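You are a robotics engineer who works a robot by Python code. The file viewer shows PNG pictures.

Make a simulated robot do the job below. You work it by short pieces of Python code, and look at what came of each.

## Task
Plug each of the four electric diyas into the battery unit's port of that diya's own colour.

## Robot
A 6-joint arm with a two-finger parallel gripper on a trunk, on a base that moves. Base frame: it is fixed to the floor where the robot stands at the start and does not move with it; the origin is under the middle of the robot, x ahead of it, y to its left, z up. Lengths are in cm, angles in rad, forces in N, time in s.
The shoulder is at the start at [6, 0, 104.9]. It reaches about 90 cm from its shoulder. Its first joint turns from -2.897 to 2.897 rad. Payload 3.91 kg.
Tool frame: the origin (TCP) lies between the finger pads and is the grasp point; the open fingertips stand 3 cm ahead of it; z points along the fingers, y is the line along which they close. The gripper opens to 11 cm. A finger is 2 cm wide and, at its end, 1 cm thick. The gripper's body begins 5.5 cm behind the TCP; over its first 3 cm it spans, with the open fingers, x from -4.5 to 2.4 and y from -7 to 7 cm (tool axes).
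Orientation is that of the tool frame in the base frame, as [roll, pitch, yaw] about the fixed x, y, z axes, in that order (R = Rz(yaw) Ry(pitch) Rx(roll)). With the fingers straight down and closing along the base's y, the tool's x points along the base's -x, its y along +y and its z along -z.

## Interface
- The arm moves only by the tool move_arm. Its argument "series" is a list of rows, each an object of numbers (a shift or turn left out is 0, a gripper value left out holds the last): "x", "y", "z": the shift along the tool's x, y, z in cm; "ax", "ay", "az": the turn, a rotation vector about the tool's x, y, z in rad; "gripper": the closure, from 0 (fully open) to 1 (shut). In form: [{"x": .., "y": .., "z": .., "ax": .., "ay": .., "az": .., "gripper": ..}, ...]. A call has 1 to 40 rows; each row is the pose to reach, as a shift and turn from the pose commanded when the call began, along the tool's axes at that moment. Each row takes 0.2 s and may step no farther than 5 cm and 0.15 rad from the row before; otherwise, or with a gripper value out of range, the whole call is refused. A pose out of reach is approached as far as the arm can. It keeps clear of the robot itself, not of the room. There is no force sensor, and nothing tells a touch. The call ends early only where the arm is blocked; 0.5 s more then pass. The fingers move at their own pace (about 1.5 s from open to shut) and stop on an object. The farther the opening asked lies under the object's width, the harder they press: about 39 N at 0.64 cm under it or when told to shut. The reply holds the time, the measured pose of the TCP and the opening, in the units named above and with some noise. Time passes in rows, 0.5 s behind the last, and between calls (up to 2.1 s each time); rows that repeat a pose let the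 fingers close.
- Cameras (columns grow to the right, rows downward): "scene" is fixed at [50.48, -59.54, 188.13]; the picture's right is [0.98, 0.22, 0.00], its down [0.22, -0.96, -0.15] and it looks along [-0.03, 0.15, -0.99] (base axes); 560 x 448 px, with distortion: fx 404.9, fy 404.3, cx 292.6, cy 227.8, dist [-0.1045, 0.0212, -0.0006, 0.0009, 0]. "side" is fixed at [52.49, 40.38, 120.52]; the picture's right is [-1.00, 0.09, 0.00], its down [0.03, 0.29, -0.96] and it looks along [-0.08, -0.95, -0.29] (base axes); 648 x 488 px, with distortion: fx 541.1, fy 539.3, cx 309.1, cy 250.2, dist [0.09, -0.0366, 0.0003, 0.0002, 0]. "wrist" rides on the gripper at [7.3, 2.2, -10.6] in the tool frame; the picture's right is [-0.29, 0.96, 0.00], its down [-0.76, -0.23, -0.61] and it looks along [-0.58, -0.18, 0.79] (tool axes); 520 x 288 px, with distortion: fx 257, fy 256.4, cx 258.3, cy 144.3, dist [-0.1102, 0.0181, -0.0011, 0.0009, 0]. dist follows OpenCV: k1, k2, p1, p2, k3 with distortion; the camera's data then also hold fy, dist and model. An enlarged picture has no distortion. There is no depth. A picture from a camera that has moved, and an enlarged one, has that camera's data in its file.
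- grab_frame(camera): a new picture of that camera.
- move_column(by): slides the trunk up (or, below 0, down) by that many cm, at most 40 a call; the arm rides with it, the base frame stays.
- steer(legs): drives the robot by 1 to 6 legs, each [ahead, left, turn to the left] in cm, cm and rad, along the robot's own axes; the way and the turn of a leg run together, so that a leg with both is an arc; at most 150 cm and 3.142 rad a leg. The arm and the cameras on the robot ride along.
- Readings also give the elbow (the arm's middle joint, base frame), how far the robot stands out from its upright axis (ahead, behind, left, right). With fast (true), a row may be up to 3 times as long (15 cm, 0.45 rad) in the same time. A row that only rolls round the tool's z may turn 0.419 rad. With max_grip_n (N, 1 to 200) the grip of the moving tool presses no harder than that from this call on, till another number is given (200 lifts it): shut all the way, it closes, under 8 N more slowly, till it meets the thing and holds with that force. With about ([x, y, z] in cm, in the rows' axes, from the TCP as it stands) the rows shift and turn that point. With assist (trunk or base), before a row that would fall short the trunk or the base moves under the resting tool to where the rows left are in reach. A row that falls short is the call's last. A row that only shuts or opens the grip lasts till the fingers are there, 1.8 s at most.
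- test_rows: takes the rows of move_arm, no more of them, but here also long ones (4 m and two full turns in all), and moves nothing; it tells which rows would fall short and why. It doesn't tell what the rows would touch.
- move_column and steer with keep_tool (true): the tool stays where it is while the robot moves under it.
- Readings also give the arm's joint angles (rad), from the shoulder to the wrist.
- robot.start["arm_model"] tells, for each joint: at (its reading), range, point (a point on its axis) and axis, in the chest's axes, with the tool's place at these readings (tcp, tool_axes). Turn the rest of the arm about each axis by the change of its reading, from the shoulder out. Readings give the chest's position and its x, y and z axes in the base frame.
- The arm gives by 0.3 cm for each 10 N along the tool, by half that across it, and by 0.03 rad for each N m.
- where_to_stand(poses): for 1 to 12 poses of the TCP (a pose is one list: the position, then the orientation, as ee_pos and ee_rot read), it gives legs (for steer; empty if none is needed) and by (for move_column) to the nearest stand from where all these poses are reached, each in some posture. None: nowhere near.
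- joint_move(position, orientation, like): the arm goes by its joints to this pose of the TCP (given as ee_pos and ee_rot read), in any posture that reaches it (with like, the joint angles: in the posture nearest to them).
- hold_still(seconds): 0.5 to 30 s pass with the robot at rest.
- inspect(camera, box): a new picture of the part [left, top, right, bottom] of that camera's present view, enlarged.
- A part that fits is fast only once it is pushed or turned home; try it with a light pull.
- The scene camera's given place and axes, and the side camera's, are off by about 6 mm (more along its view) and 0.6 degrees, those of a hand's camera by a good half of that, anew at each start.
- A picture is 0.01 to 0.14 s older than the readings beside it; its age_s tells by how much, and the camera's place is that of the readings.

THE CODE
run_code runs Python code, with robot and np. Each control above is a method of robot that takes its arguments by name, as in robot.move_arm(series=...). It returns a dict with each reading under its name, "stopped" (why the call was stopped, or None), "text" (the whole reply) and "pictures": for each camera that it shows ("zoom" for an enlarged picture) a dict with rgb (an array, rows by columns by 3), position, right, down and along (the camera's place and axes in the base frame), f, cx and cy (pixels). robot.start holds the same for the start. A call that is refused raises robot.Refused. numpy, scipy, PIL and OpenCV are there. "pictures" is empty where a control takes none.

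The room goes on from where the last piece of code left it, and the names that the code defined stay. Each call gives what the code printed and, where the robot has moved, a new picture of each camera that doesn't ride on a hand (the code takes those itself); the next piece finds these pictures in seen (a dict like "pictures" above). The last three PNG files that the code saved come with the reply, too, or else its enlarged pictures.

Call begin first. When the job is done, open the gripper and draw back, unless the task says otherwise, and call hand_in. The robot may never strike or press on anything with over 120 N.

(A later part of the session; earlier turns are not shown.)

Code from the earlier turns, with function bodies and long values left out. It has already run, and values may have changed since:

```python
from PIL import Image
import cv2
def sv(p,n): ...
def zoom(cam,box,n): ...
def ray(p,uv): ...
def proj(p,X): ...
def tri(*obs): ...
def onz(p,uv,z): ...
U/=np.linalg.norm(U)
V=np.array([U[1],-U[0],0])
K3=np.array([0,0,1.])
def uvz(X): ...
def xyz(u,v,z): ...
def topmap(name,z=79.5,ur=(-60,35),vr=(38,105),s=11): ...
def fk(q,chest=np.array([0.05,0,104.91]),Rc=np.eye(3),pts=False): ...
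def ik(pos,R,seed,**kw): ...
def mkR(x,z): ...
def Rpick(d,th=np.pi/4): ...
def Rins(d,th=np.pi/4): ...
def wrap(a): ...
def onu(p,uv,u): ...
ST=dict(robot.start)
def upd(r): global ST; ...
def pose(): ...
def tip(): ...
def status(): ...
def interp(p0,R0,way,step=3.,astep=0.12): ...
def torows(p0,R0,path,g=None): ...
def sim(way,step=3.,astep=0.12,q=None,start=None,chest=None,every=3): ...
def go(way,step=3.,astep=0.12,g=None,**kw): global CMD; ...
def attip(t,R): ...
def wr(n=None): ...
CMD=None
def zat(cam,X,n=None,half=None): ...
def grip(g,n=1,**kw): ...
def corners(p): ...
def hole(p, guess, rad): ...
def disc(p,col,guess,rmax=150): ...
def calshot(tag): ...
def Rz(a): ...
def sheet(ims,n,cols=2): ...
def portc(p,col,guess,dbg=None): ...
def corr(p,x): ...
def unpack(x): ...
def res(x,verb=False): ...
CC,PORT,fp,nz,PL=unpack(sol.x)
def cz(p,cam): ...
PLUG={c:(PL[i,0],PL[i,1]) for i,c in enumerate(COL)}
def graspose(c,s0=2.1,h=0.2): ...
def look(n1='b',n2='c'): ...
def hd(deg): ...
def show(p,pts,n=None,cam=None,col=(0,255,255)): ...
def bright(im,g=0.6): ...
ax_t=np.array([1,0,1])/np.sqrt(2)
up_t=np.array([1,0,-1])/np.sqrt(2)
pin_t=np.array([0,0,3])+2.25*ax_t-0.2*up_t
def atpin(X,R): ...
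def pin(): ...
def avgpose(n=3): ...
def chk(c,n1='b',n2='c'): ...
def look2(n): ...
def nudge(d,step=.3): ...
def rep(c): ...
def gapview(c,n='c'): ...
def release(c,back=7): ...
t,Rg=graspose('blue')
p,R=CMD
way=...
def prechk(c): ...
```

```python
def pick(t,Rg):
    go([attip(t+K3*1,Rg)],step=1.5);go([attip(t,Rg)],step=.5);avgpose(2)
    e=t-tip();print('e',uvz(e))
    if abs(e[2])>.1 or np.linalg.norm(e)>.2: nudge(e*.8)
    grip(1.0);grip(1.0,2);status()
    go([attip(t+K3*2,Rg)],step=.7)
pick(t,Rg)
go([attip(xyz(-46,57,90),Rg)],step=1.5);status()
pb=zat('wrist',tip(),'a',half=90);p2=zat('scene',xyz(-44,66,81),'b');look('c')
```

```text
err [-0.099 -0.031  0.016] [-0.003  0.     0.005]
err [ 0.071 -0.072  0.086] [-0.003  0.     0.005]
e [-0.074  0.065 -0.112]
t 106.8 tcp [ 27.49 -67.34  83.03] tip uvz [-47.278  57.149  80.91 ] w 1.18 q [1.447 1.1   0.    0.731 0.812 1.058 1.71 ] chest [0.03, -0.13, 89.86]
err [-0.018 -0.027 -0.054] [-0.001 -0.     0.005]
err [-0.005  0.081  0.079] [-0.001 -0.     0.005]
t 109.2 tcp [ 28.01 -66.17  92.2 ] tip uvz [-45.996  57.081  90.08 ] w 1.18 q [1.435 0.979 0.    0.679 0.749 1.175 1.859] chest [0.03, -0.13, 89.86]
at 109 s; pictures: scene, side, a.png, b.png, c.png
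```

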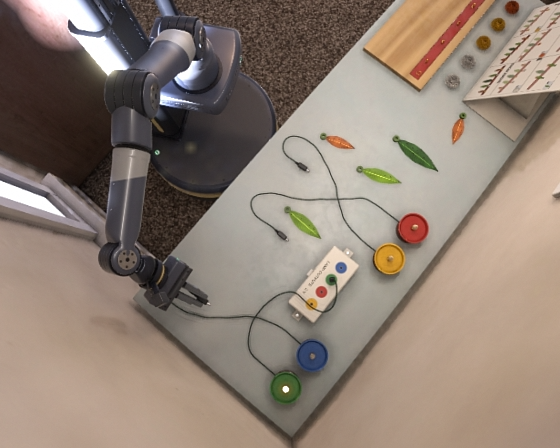

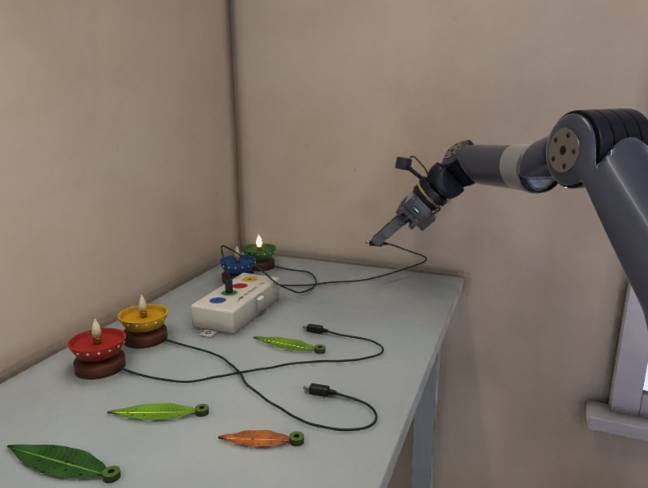

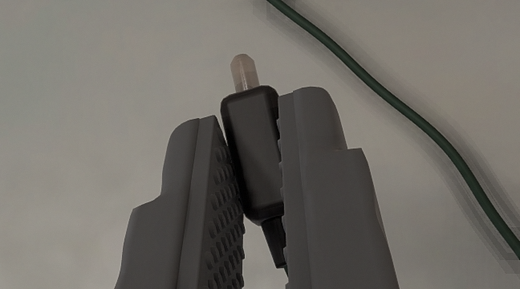

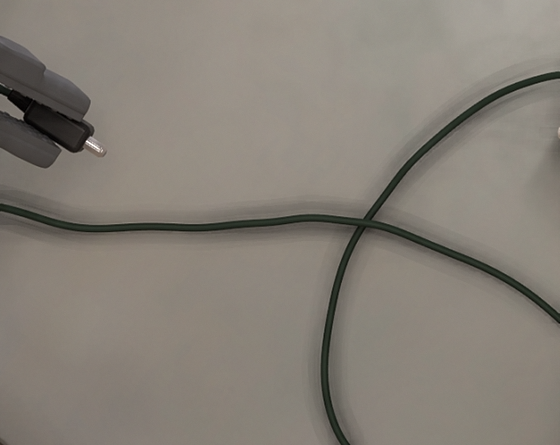

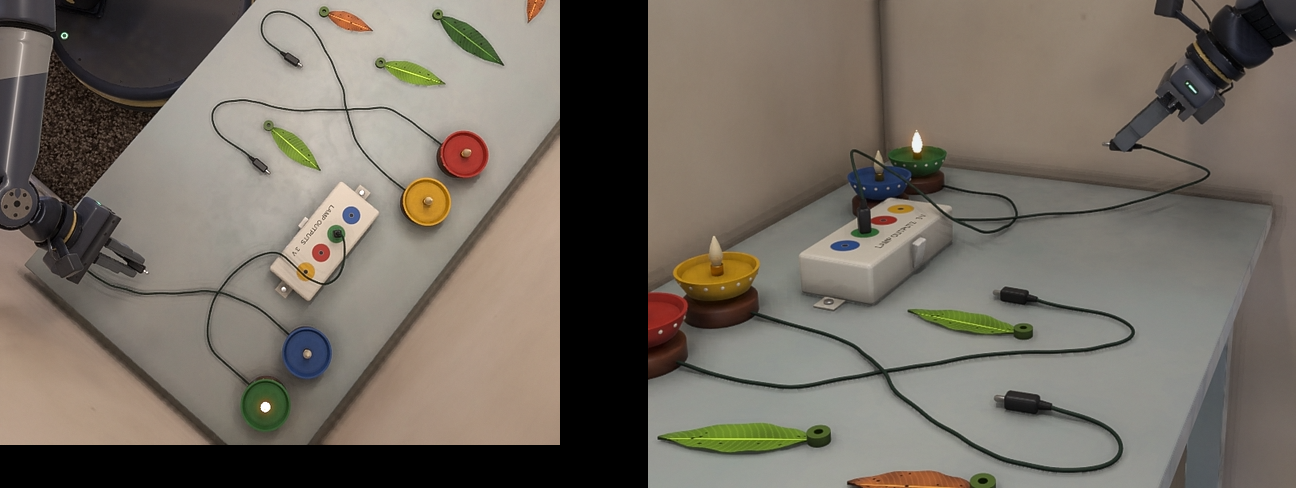

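```python
Ri=Rins(hd(-15))
way=[attip(xyz(-38,56,95),Rg),attip(xyz(-28,57,97),Rg@Rz(-np.pi/2)),attip(xyz(-19,62,93),Ri)]
sim(way,every=8)
go(way,step=1.5,astep=0.1);avgpose(2);status();look('a')
def pincheck():
    P,R=pose();X=pin()
    pw=zat('wrist',X-R@ax_t*1,half=60);ps=zat('side',X-R@ax_t*2)
    pts=[X-R@ax_t*.1,X-R@ax_t*1.1,X-R@ax_t*4.8]
    print(proj(cz(pw,'wrist'),np.array(pts)),proj(cz(ps,'side'),np.array(pts)))
    Image.fromarray(bright(show(pw,pts,cam='wrist'))).resize((1040,578),Image.BICUBIC).save('b.png')
    im=show(ps,pts,cam='side');h,w=im.shape[:2]
    Image.fromarray(bright(im[h//4:3*h//4,w//4:3*w//4],.75)).resize((972,732),Image.BICUBIC).save('c.png')
pincheck()
```

```text
0 [1.421 0.909 0.    0.772 0.753 1.147 1.853] wrist [-46.099  40.313 107.913] 
8 [1.32  0.644 0.    1.091 0.746 1.038 1.336] wrist [-36.481  39.859 112.323] 
16 [1.234 0.534 0.    1.225 0.732 0.962 0.494] wrist [-30.773  40.432 113.466] 
24 [ 1.021  0.47   0.     1.364  0.474  0.682 -0.068] wrist [-21.106  44.215 112.033] 
29 [ 0.876  0.459  0.     1.456  0.231  0.455 -0.31 ] wrist [-14.704  45.946 109.615] 
max joint step 0.10922848522630457
err [-0.134 -0.056 -0.081] [ 0.     0.    -0.001]
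t 118.6 tcp [ 44.95 -43.73  95.03] tip uvz [-19.137  61.942  92.908] w 1.18 q [ 0.878  0.463  0.     1.454  0.234  0.454 -0.312] chest [-0.07, -0.03, 89.93]
[[255.13   83.11 ]
 [269.388 146.752]
 [324.499 392.743]] [[342.857 328.002]
 [342.615 293.776]
 [341.706 165.233]]
at 119 s; pictures: scene, side, a.png, b.png, c.png
```

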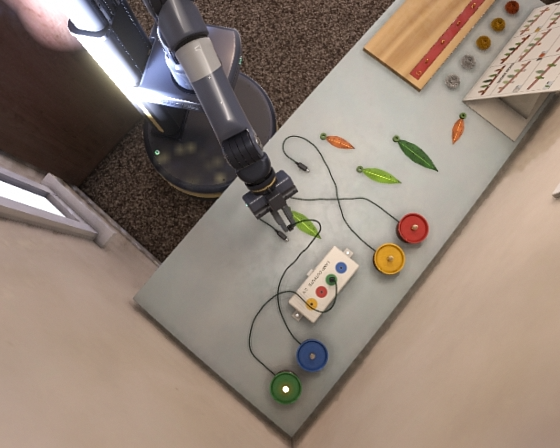

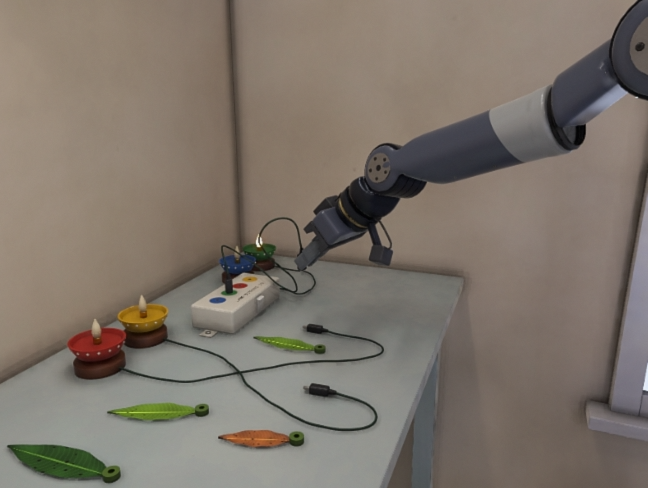

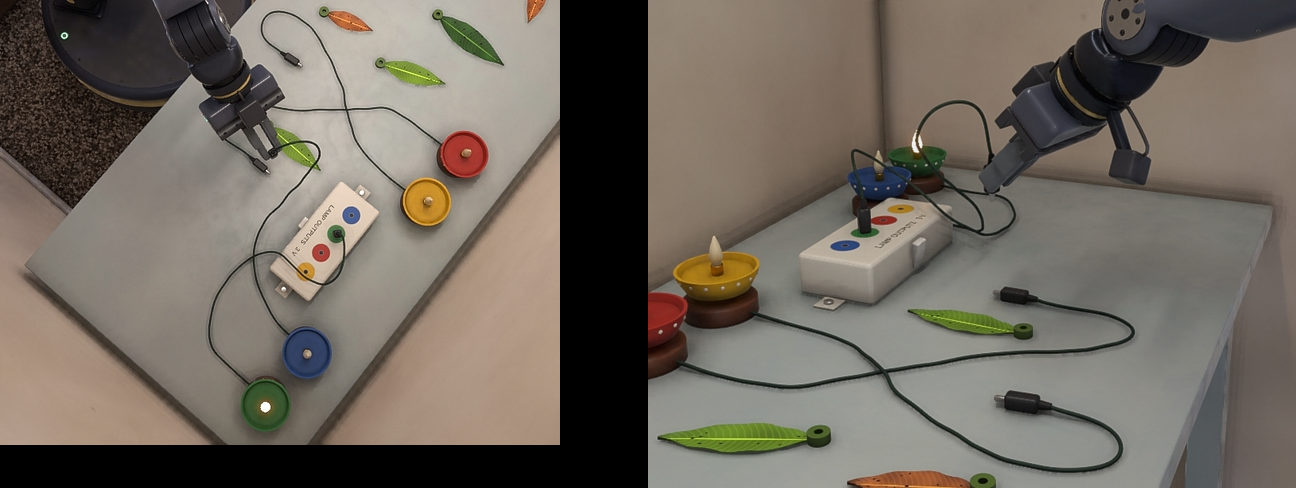

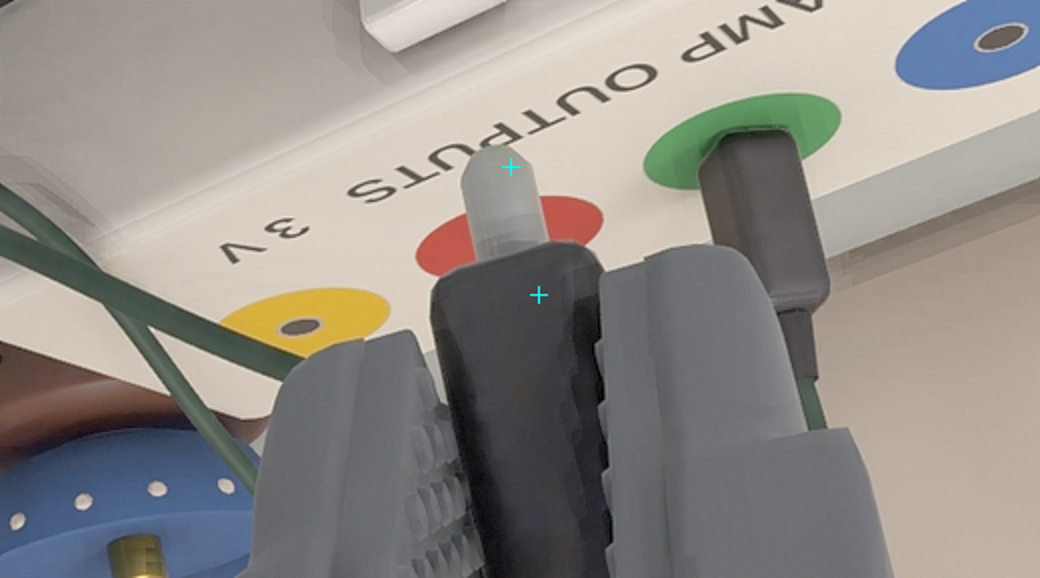

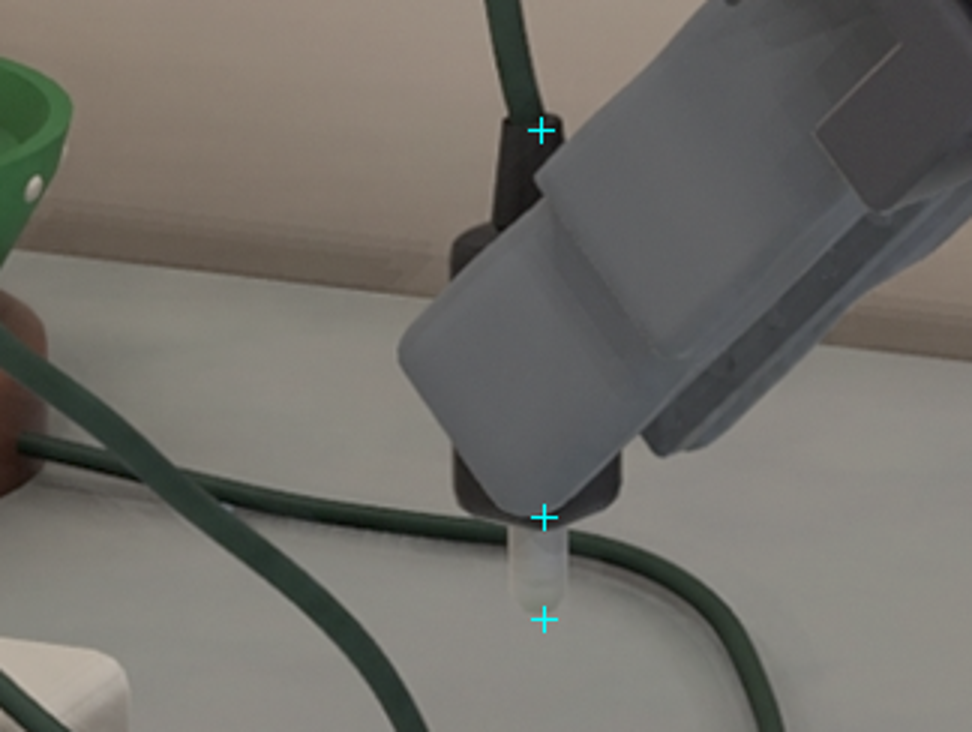

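```python
pin_t=np.array([0,0,3])+2.15*ax_t-0.25*up_t
Ri=Rins(hd(-20))
way=[atpin(PORT['blue']+K3*2.5-V*9+U*1,Ri),atpin(PORT['blue']+K3*2-V*4+U*1,Ri)]
go(way,step=1.);status();look2('a');wr('b')
```

```text
err [-0.108 -0.058 -0.028] [-0.006 -0.     0.002]
t 122.1 tcp [ 56.5  -46.93  90.77] tip uvz [-16.93   73.641  88.658] w 1.18 q [ 0.73   0.768  0.     1.107 -0.141  0.48   0.187] chest [-0.04, -0.04, 89.93]
at 122 s; pictures: scene, side, a.png, b.png
```

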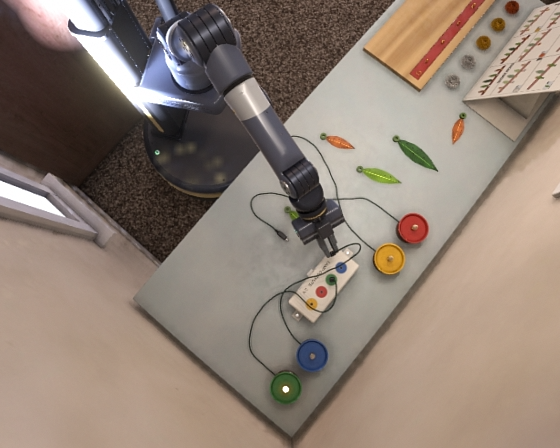

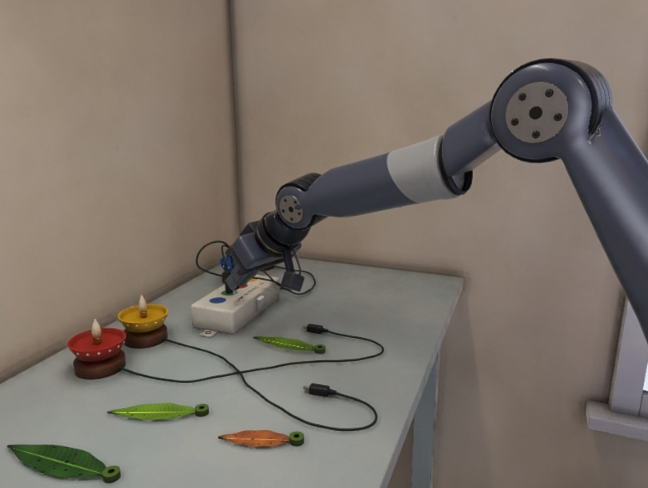

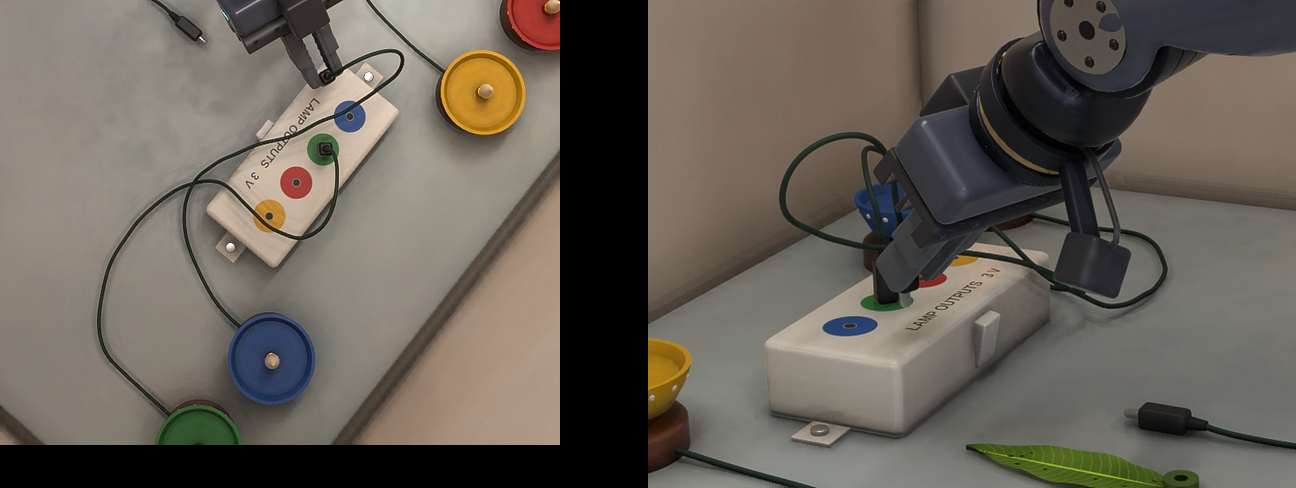

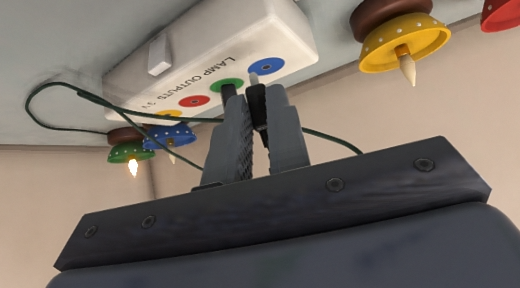

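```python
Ri=Rins(hd(-15))
go([atpin(PORT['blue']+K3*1.5,Ri),atpin(PORT['blue']+K3*.6,Ri)],step=.6);rep('blue');look2('a');pw,ps=chk('blue')
```

```text
err [-0.067 -0.008  0.092] [-0.001 -0.001 -0.002]
cmd [0.  0.  0.6] pin-port [-0.022 -0.064  0.61 ] rot [-0.002  0.001 -0.   ] w 1.18
at 126 s; pictures: scene, side, a.png, b.png, c.png
```

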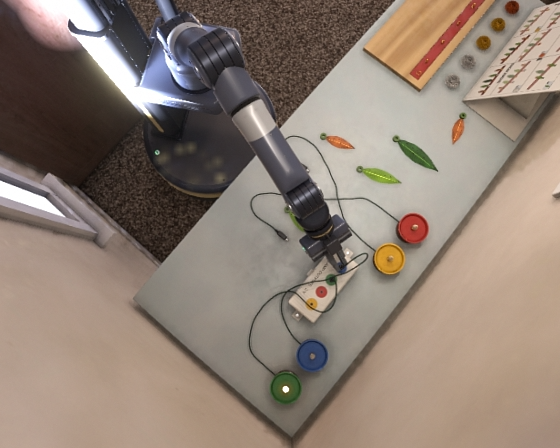

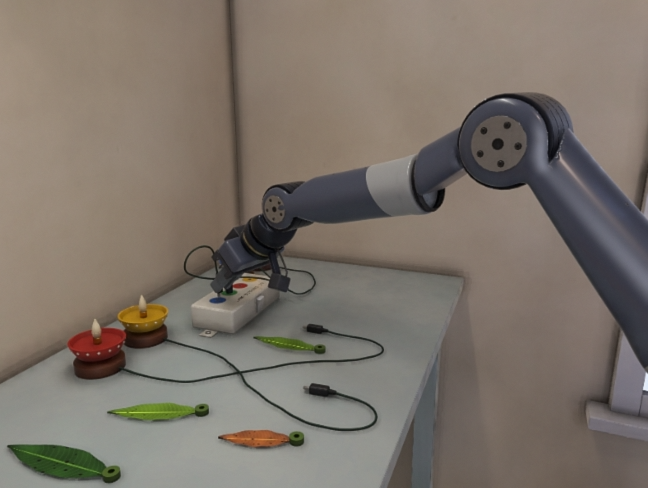

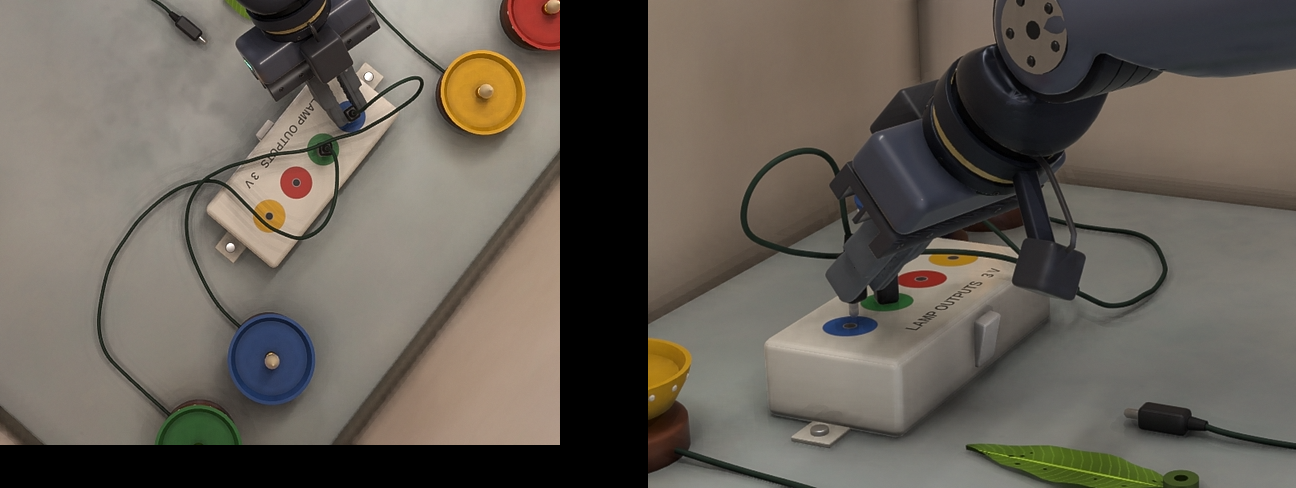

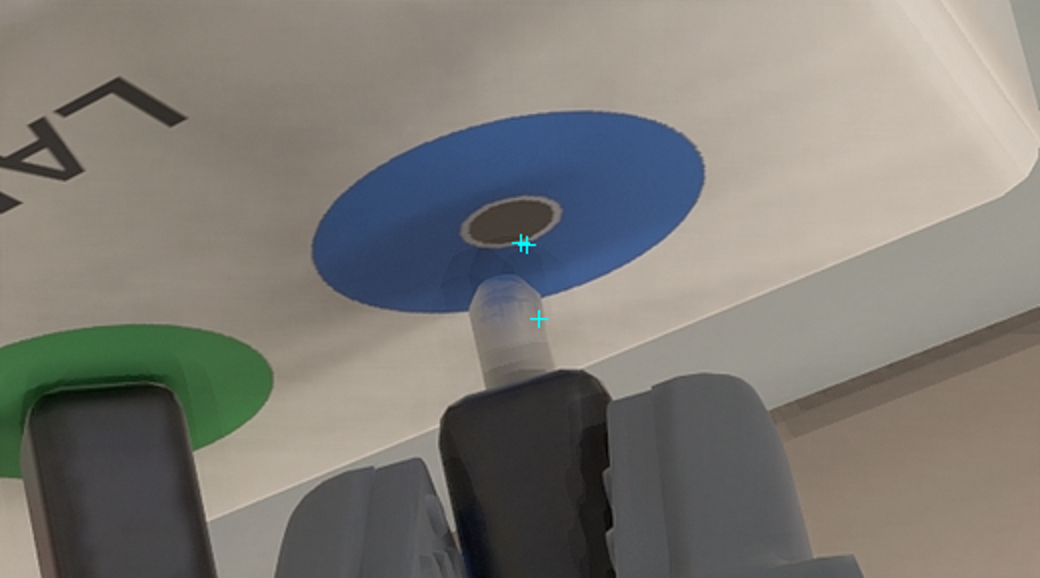

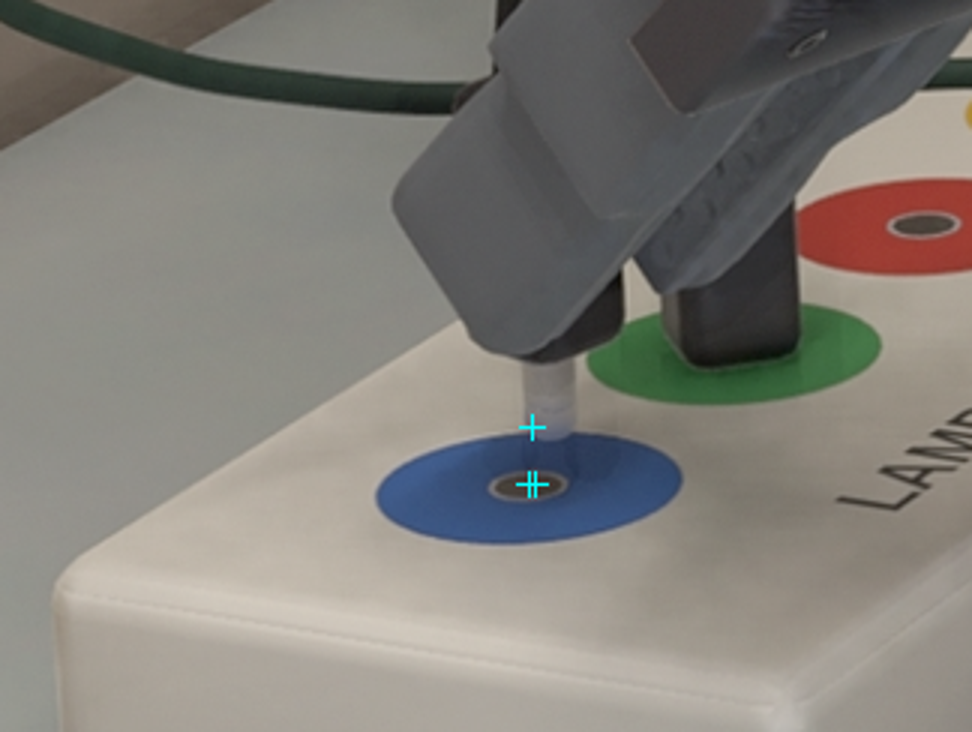

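```python
def view(c,n1='b',n2='c'):
    pw=zat('wrist',PORT[c],half=43);ps=zat('side',PORT[c]+K3*.5)
    Image.fromarray(bright(pw['rgb'],.75)).resize((1040,578),Image.BICUBIC).save(n1+'.png')
    im=ps['rgb'];x,y=proj(cz(ps,'side'),PORT[c]+K3*.5)[0].astype(int)
    Image.fromarray(bright(im[y-70:y+70,x-100:x+100],.75)).resize((1000,700),Image.BICUBIC).save(n2+'.png')
    return pw,ps
nudge(np.array([.21,-.02,-.15]),.15);rep('blue');pw,ps=view('blue')
```

```text
cmd [0.077 0.196 0.45 ] pin-port [0.06  0.152 0.355] rot [-0.002  0.001 -0.   ] w 1.18
at 127 s; pictures: scene, side, b.png, c.png
```

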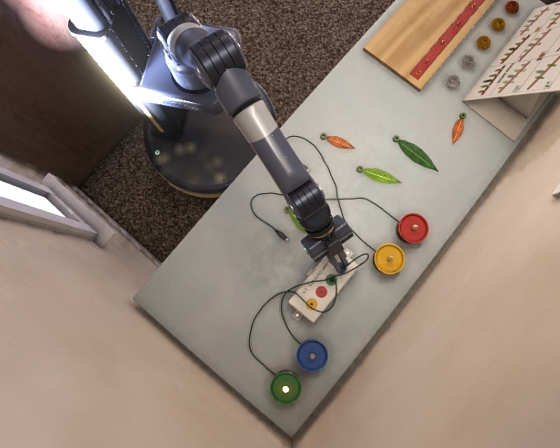

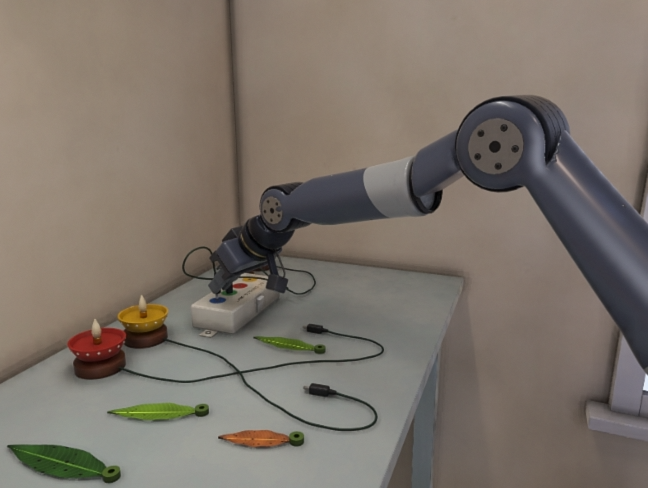

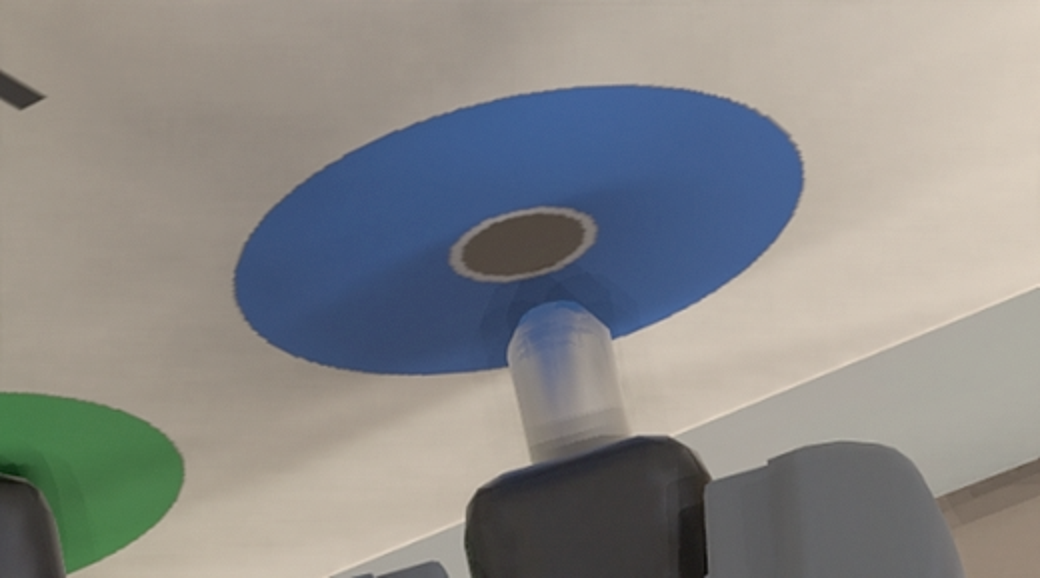

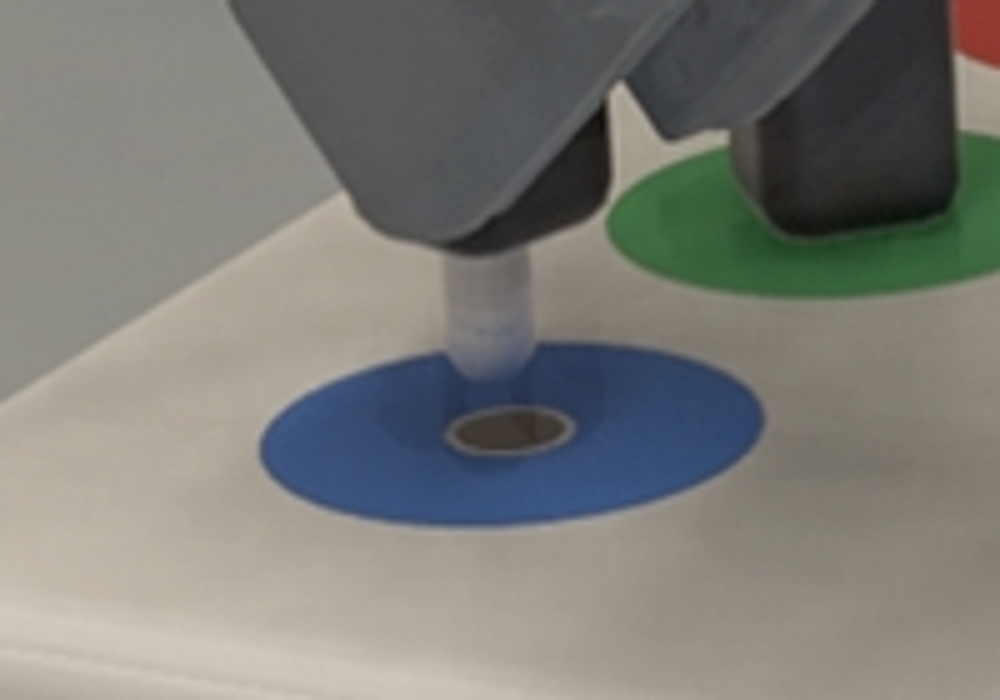

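```python
def mini(c):
    pw=zat('wrist',PORT[c],half=43);ps=zat('side',PORT[c]+K3*.5)
    x,y=proj(cz(ps,'side'),PORT[c]+K3*.5)[0].astype(int)
    a=cv2.resize(bright(ps['rgb'][y-36:y+36,x-40:x+40],.75),(320,288),interpolation=cv2.INTER_CUBIC)
    return np.hstack([bright(pw['rgb'][:288,100:420],.75),a])
nudge(np.array([-.09,0,0]),.15)
ims=[]
for i in range(4):
    upd(robot.hold_still(seconds=0.7));print(uvz(pin()-PORT['blue']),ST['chest position'],ST['robot x, y, heading']);ims.append(mini('blue'))
sheet(ims,'a')
```

```text
[0.069 0.148 0.375] [-0.03, -0.05, 89.93] [0.14, 0.34, 0.003]
[0.069 0.148 0.375] [-0.03, -0.05, 89.93] [0.14, 0.34, 0.003]
[0.069 0.148 0.375] [-0.03, -0.05, 89.93] [0.14, 0.34, 0.003]
[0.069 0.148 0.375] [-0.03, -0.05, 89.93] [0.14, 0.34, 0.003]
at 131 s; pictures: scene, side, a.png
```

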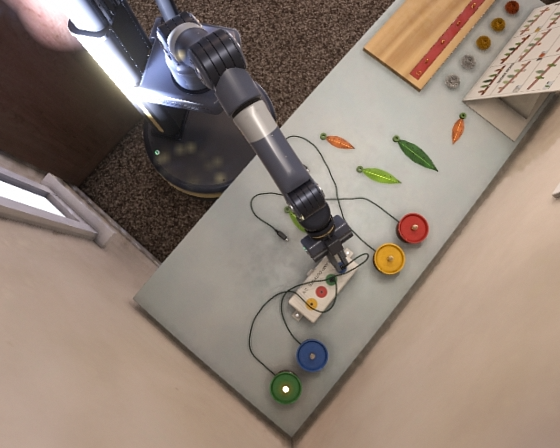

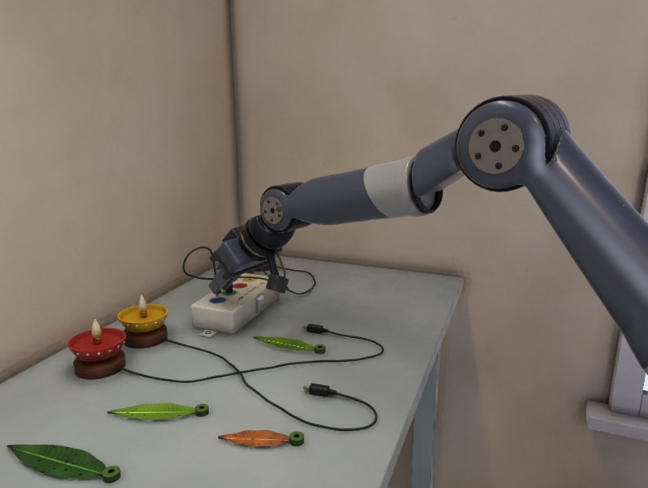

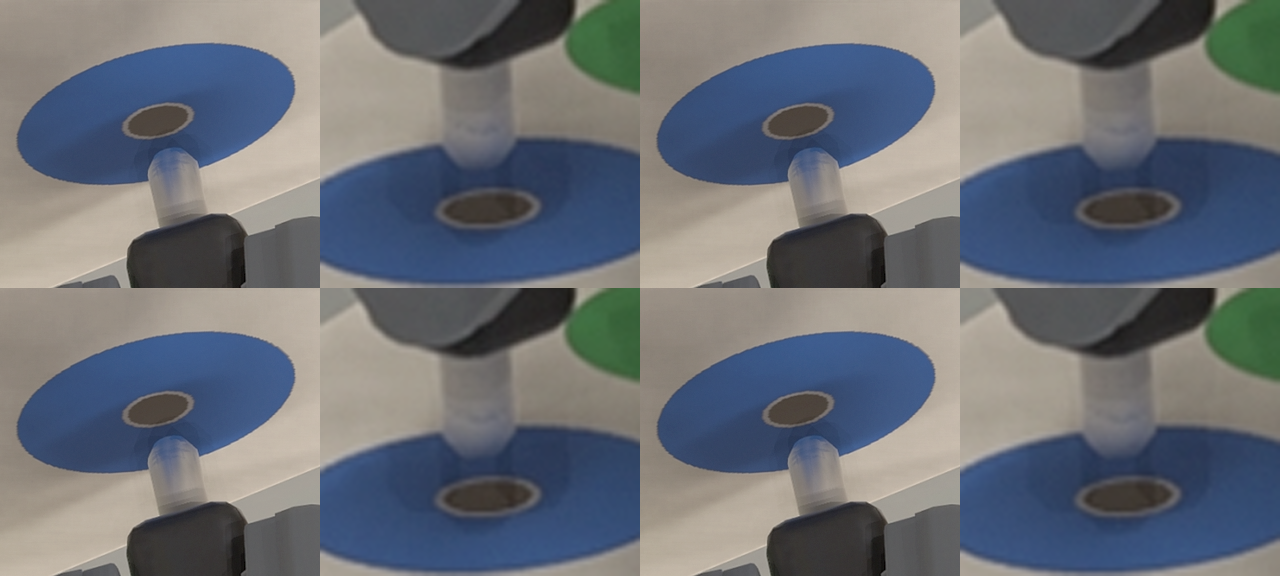

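```python
nudge(np.array([-.04,0,-.35]),.2);rep('blue');a=mini('blue')
nudge(-K3*.4,.2);rep('blue');b=mini('blue')
nudge(-K3*.3,.2);rep('blue');c=mini('blue');sheet([a,b,c],'a')
```

```text
cmd [0.018 0.08  0.1  ] pin-port [-0.009  0.139 -0.04 ] rot [-0.004  0.002 -0.001] w 1.18
cmd [ 0.018  0.08  -0.3  ] pin-port [ 0.002  0.164 -0.177] rot [-0.003 -0.006 -0.003] w 1.18
cmd [ 0.018  0.08  -0.6  ] pin-port [ 0.001  0.196 -0.451] rot [-0.006 -0.005 -0.   ] w 1.18
at 136 s; pictures: scene, side, a.png
```

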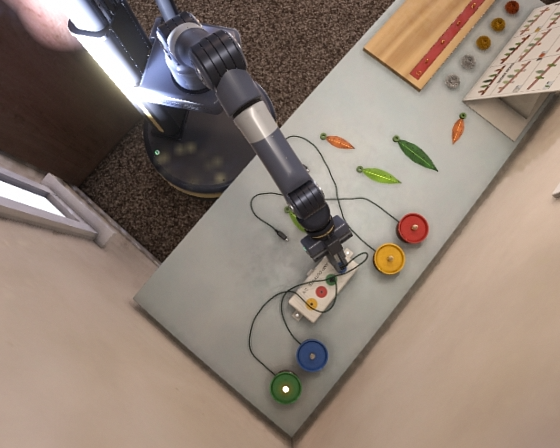

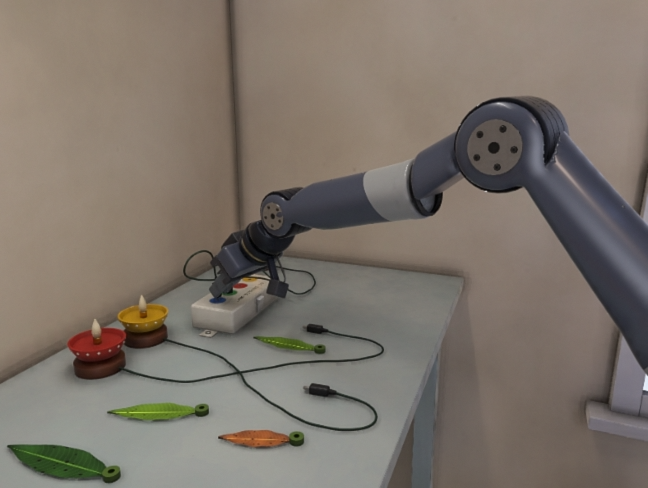

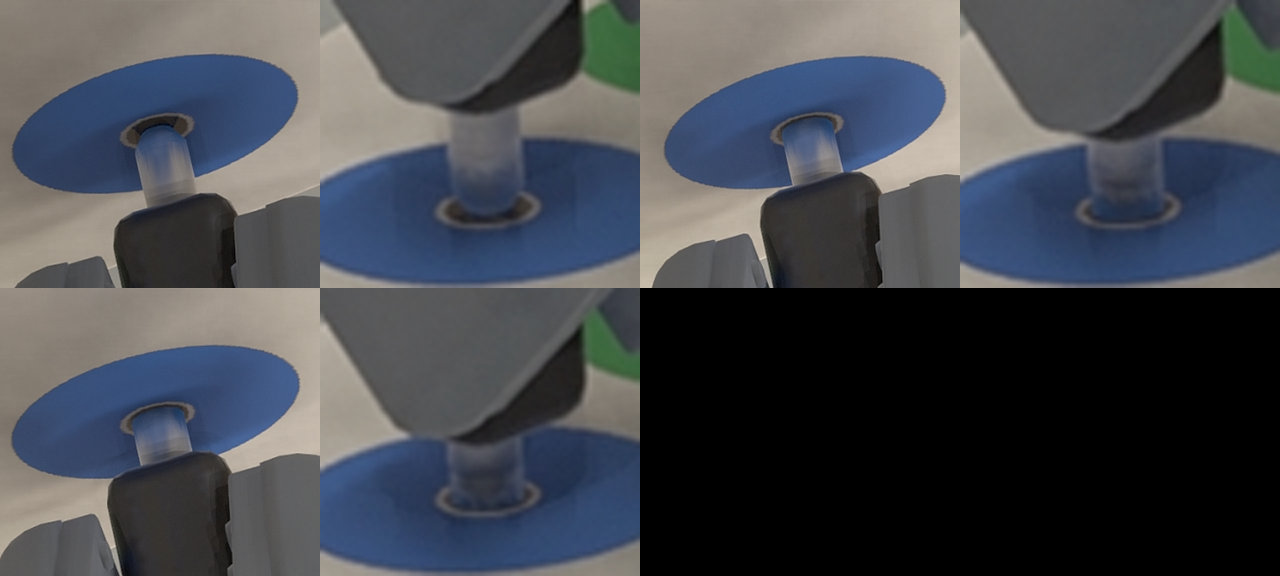

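```python
def press(c,h,n=8,maxlag=.95):
    for i in range(n):
        nudge(-K3*.2+hd(h)*.035,.2);rep(c)
        lag=(pin()-(CMD[0]+CMD[1]@pin_t))[2]
        if lag>maxlag:break
press('blue',-15);view('blue');look2('a')
```

```text
cmd [ 0.009  0.114 -0.8  ] pin-port [ 0.046  0.06  -0.383] rot [-0.006 -0.005 -0.   ] w 1.18
cmd [ 0.     0.148 -1.   ] pin-port [ 0.033  0.219 -0.661] rot [-0.01  -0.006 -0.   ] w 1.18
cmd [-0.009  0.182 -1.2  ] pin-port [ 0.005  0.211 -0.618] rot [-0.007 -0.005 -0.   ] w 1.18
cmd [-0.018  0.216 -1.4  ] pin-port [-0.047  0.184 -0.777] rot [-0.003 -0.005 -0.002] w 1.18
cmd [-0.027  0.249 -1.6  ] pin-port [ 0.046  0.084 -1.018] rot [-0.007 -0.006 -0.001] w 1.18
cmd [-0.036  0.283 -1.8  ] pin-port [ 0.045  0.089 -1.021] rot [-0.011 -0.005 -0.002] w 1.18
cmd [-0.045  0.317 -2.   ] pin-port [ 0.042  0.096 -1.018] rot [-0.015 -0.008 -0.   ] w 1.18
at 147 s; pictures: scene, side, b.png, c.png, a.png
```

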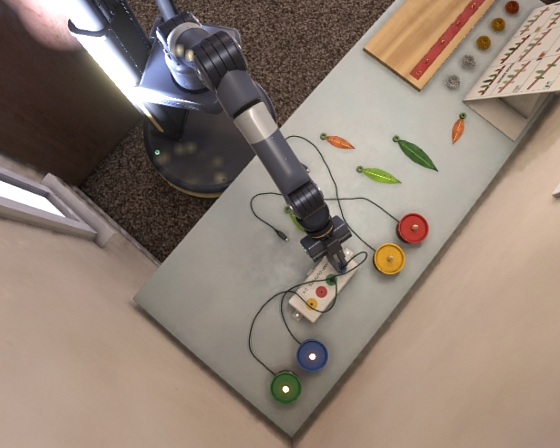

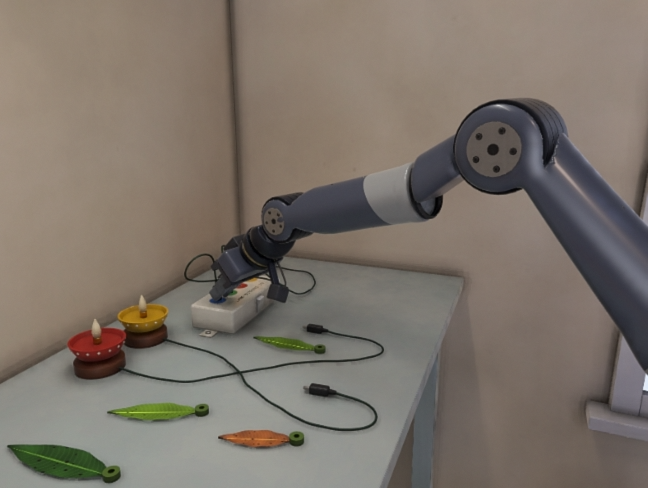

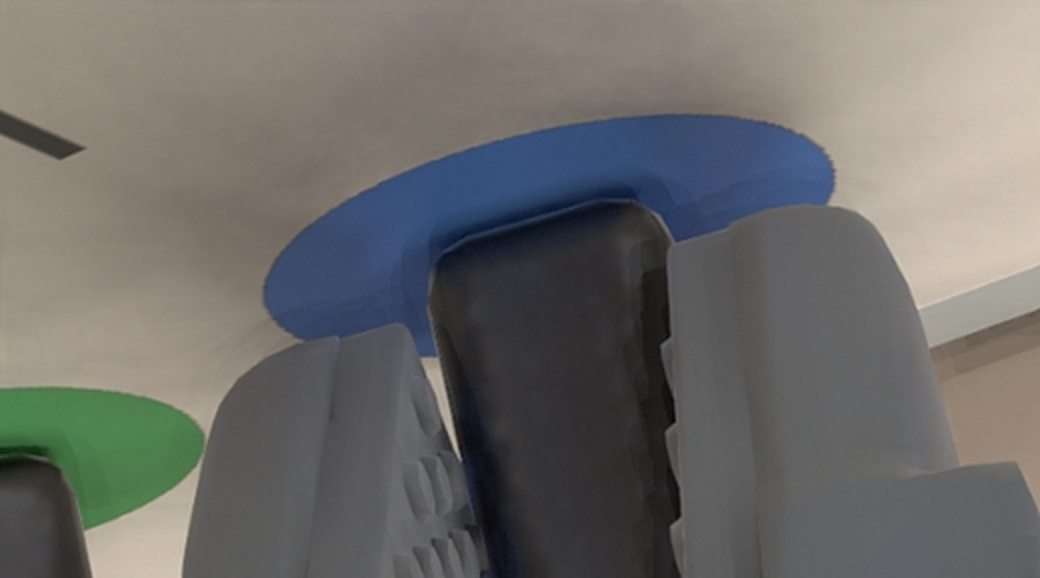

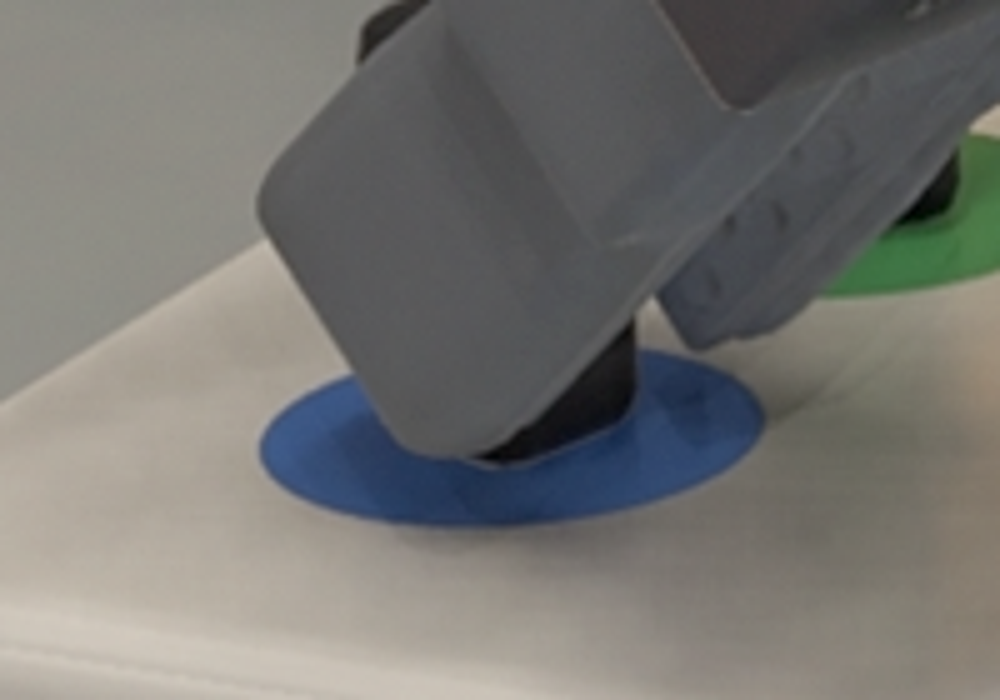

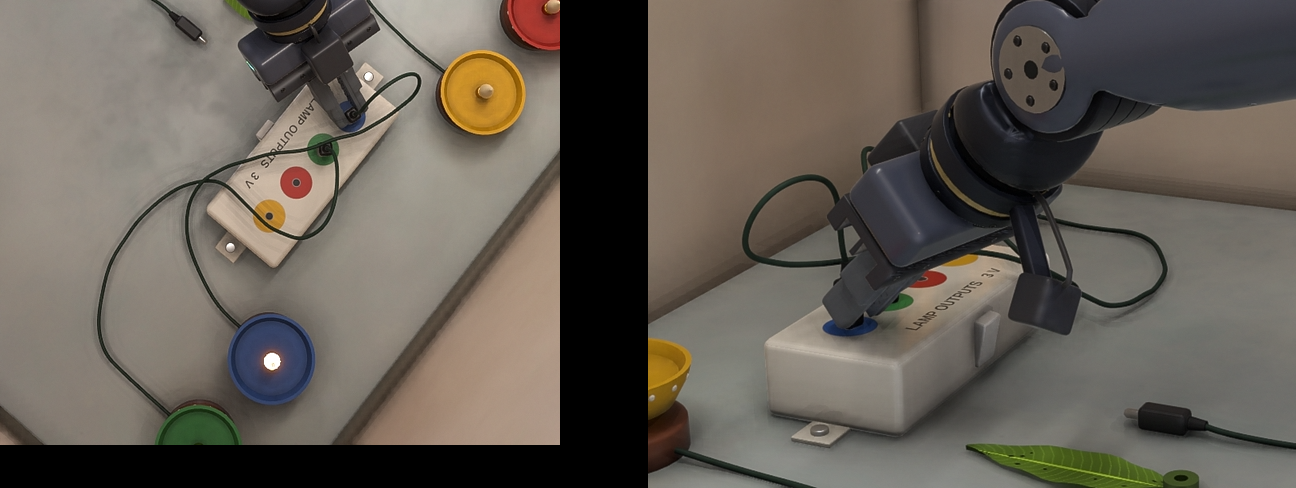

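```python
release('blue',back=14);look2('a');m=topmap('b')
```

```text
cmd [-0.045  0.317 -1.118] pin-port [ 0.05   0.082 -1.019] rot [ 0.002 -0.004 -0.002] w 1.18
cmd [ 0.021  0.153 -1.118] pin-port [ 0.032  0.087 -1.02 ] rot [-0.002 -0.006 -0.004] w 1.18
err [-0.168  0.082 -0.14 ] [-0.009 -0.002  0.002]
t 154.0 tcp [ 52.35 -43.33  97.44] tip uvz [-15.433  68.371  95.335] w 2.37 q [ 0.757  0.557  0.     1.239  0.033  0.555 -0.051] chest [0.06, 0.0, 89.89]
at 154 s; pictures: scene, side, a.png, b.png
```

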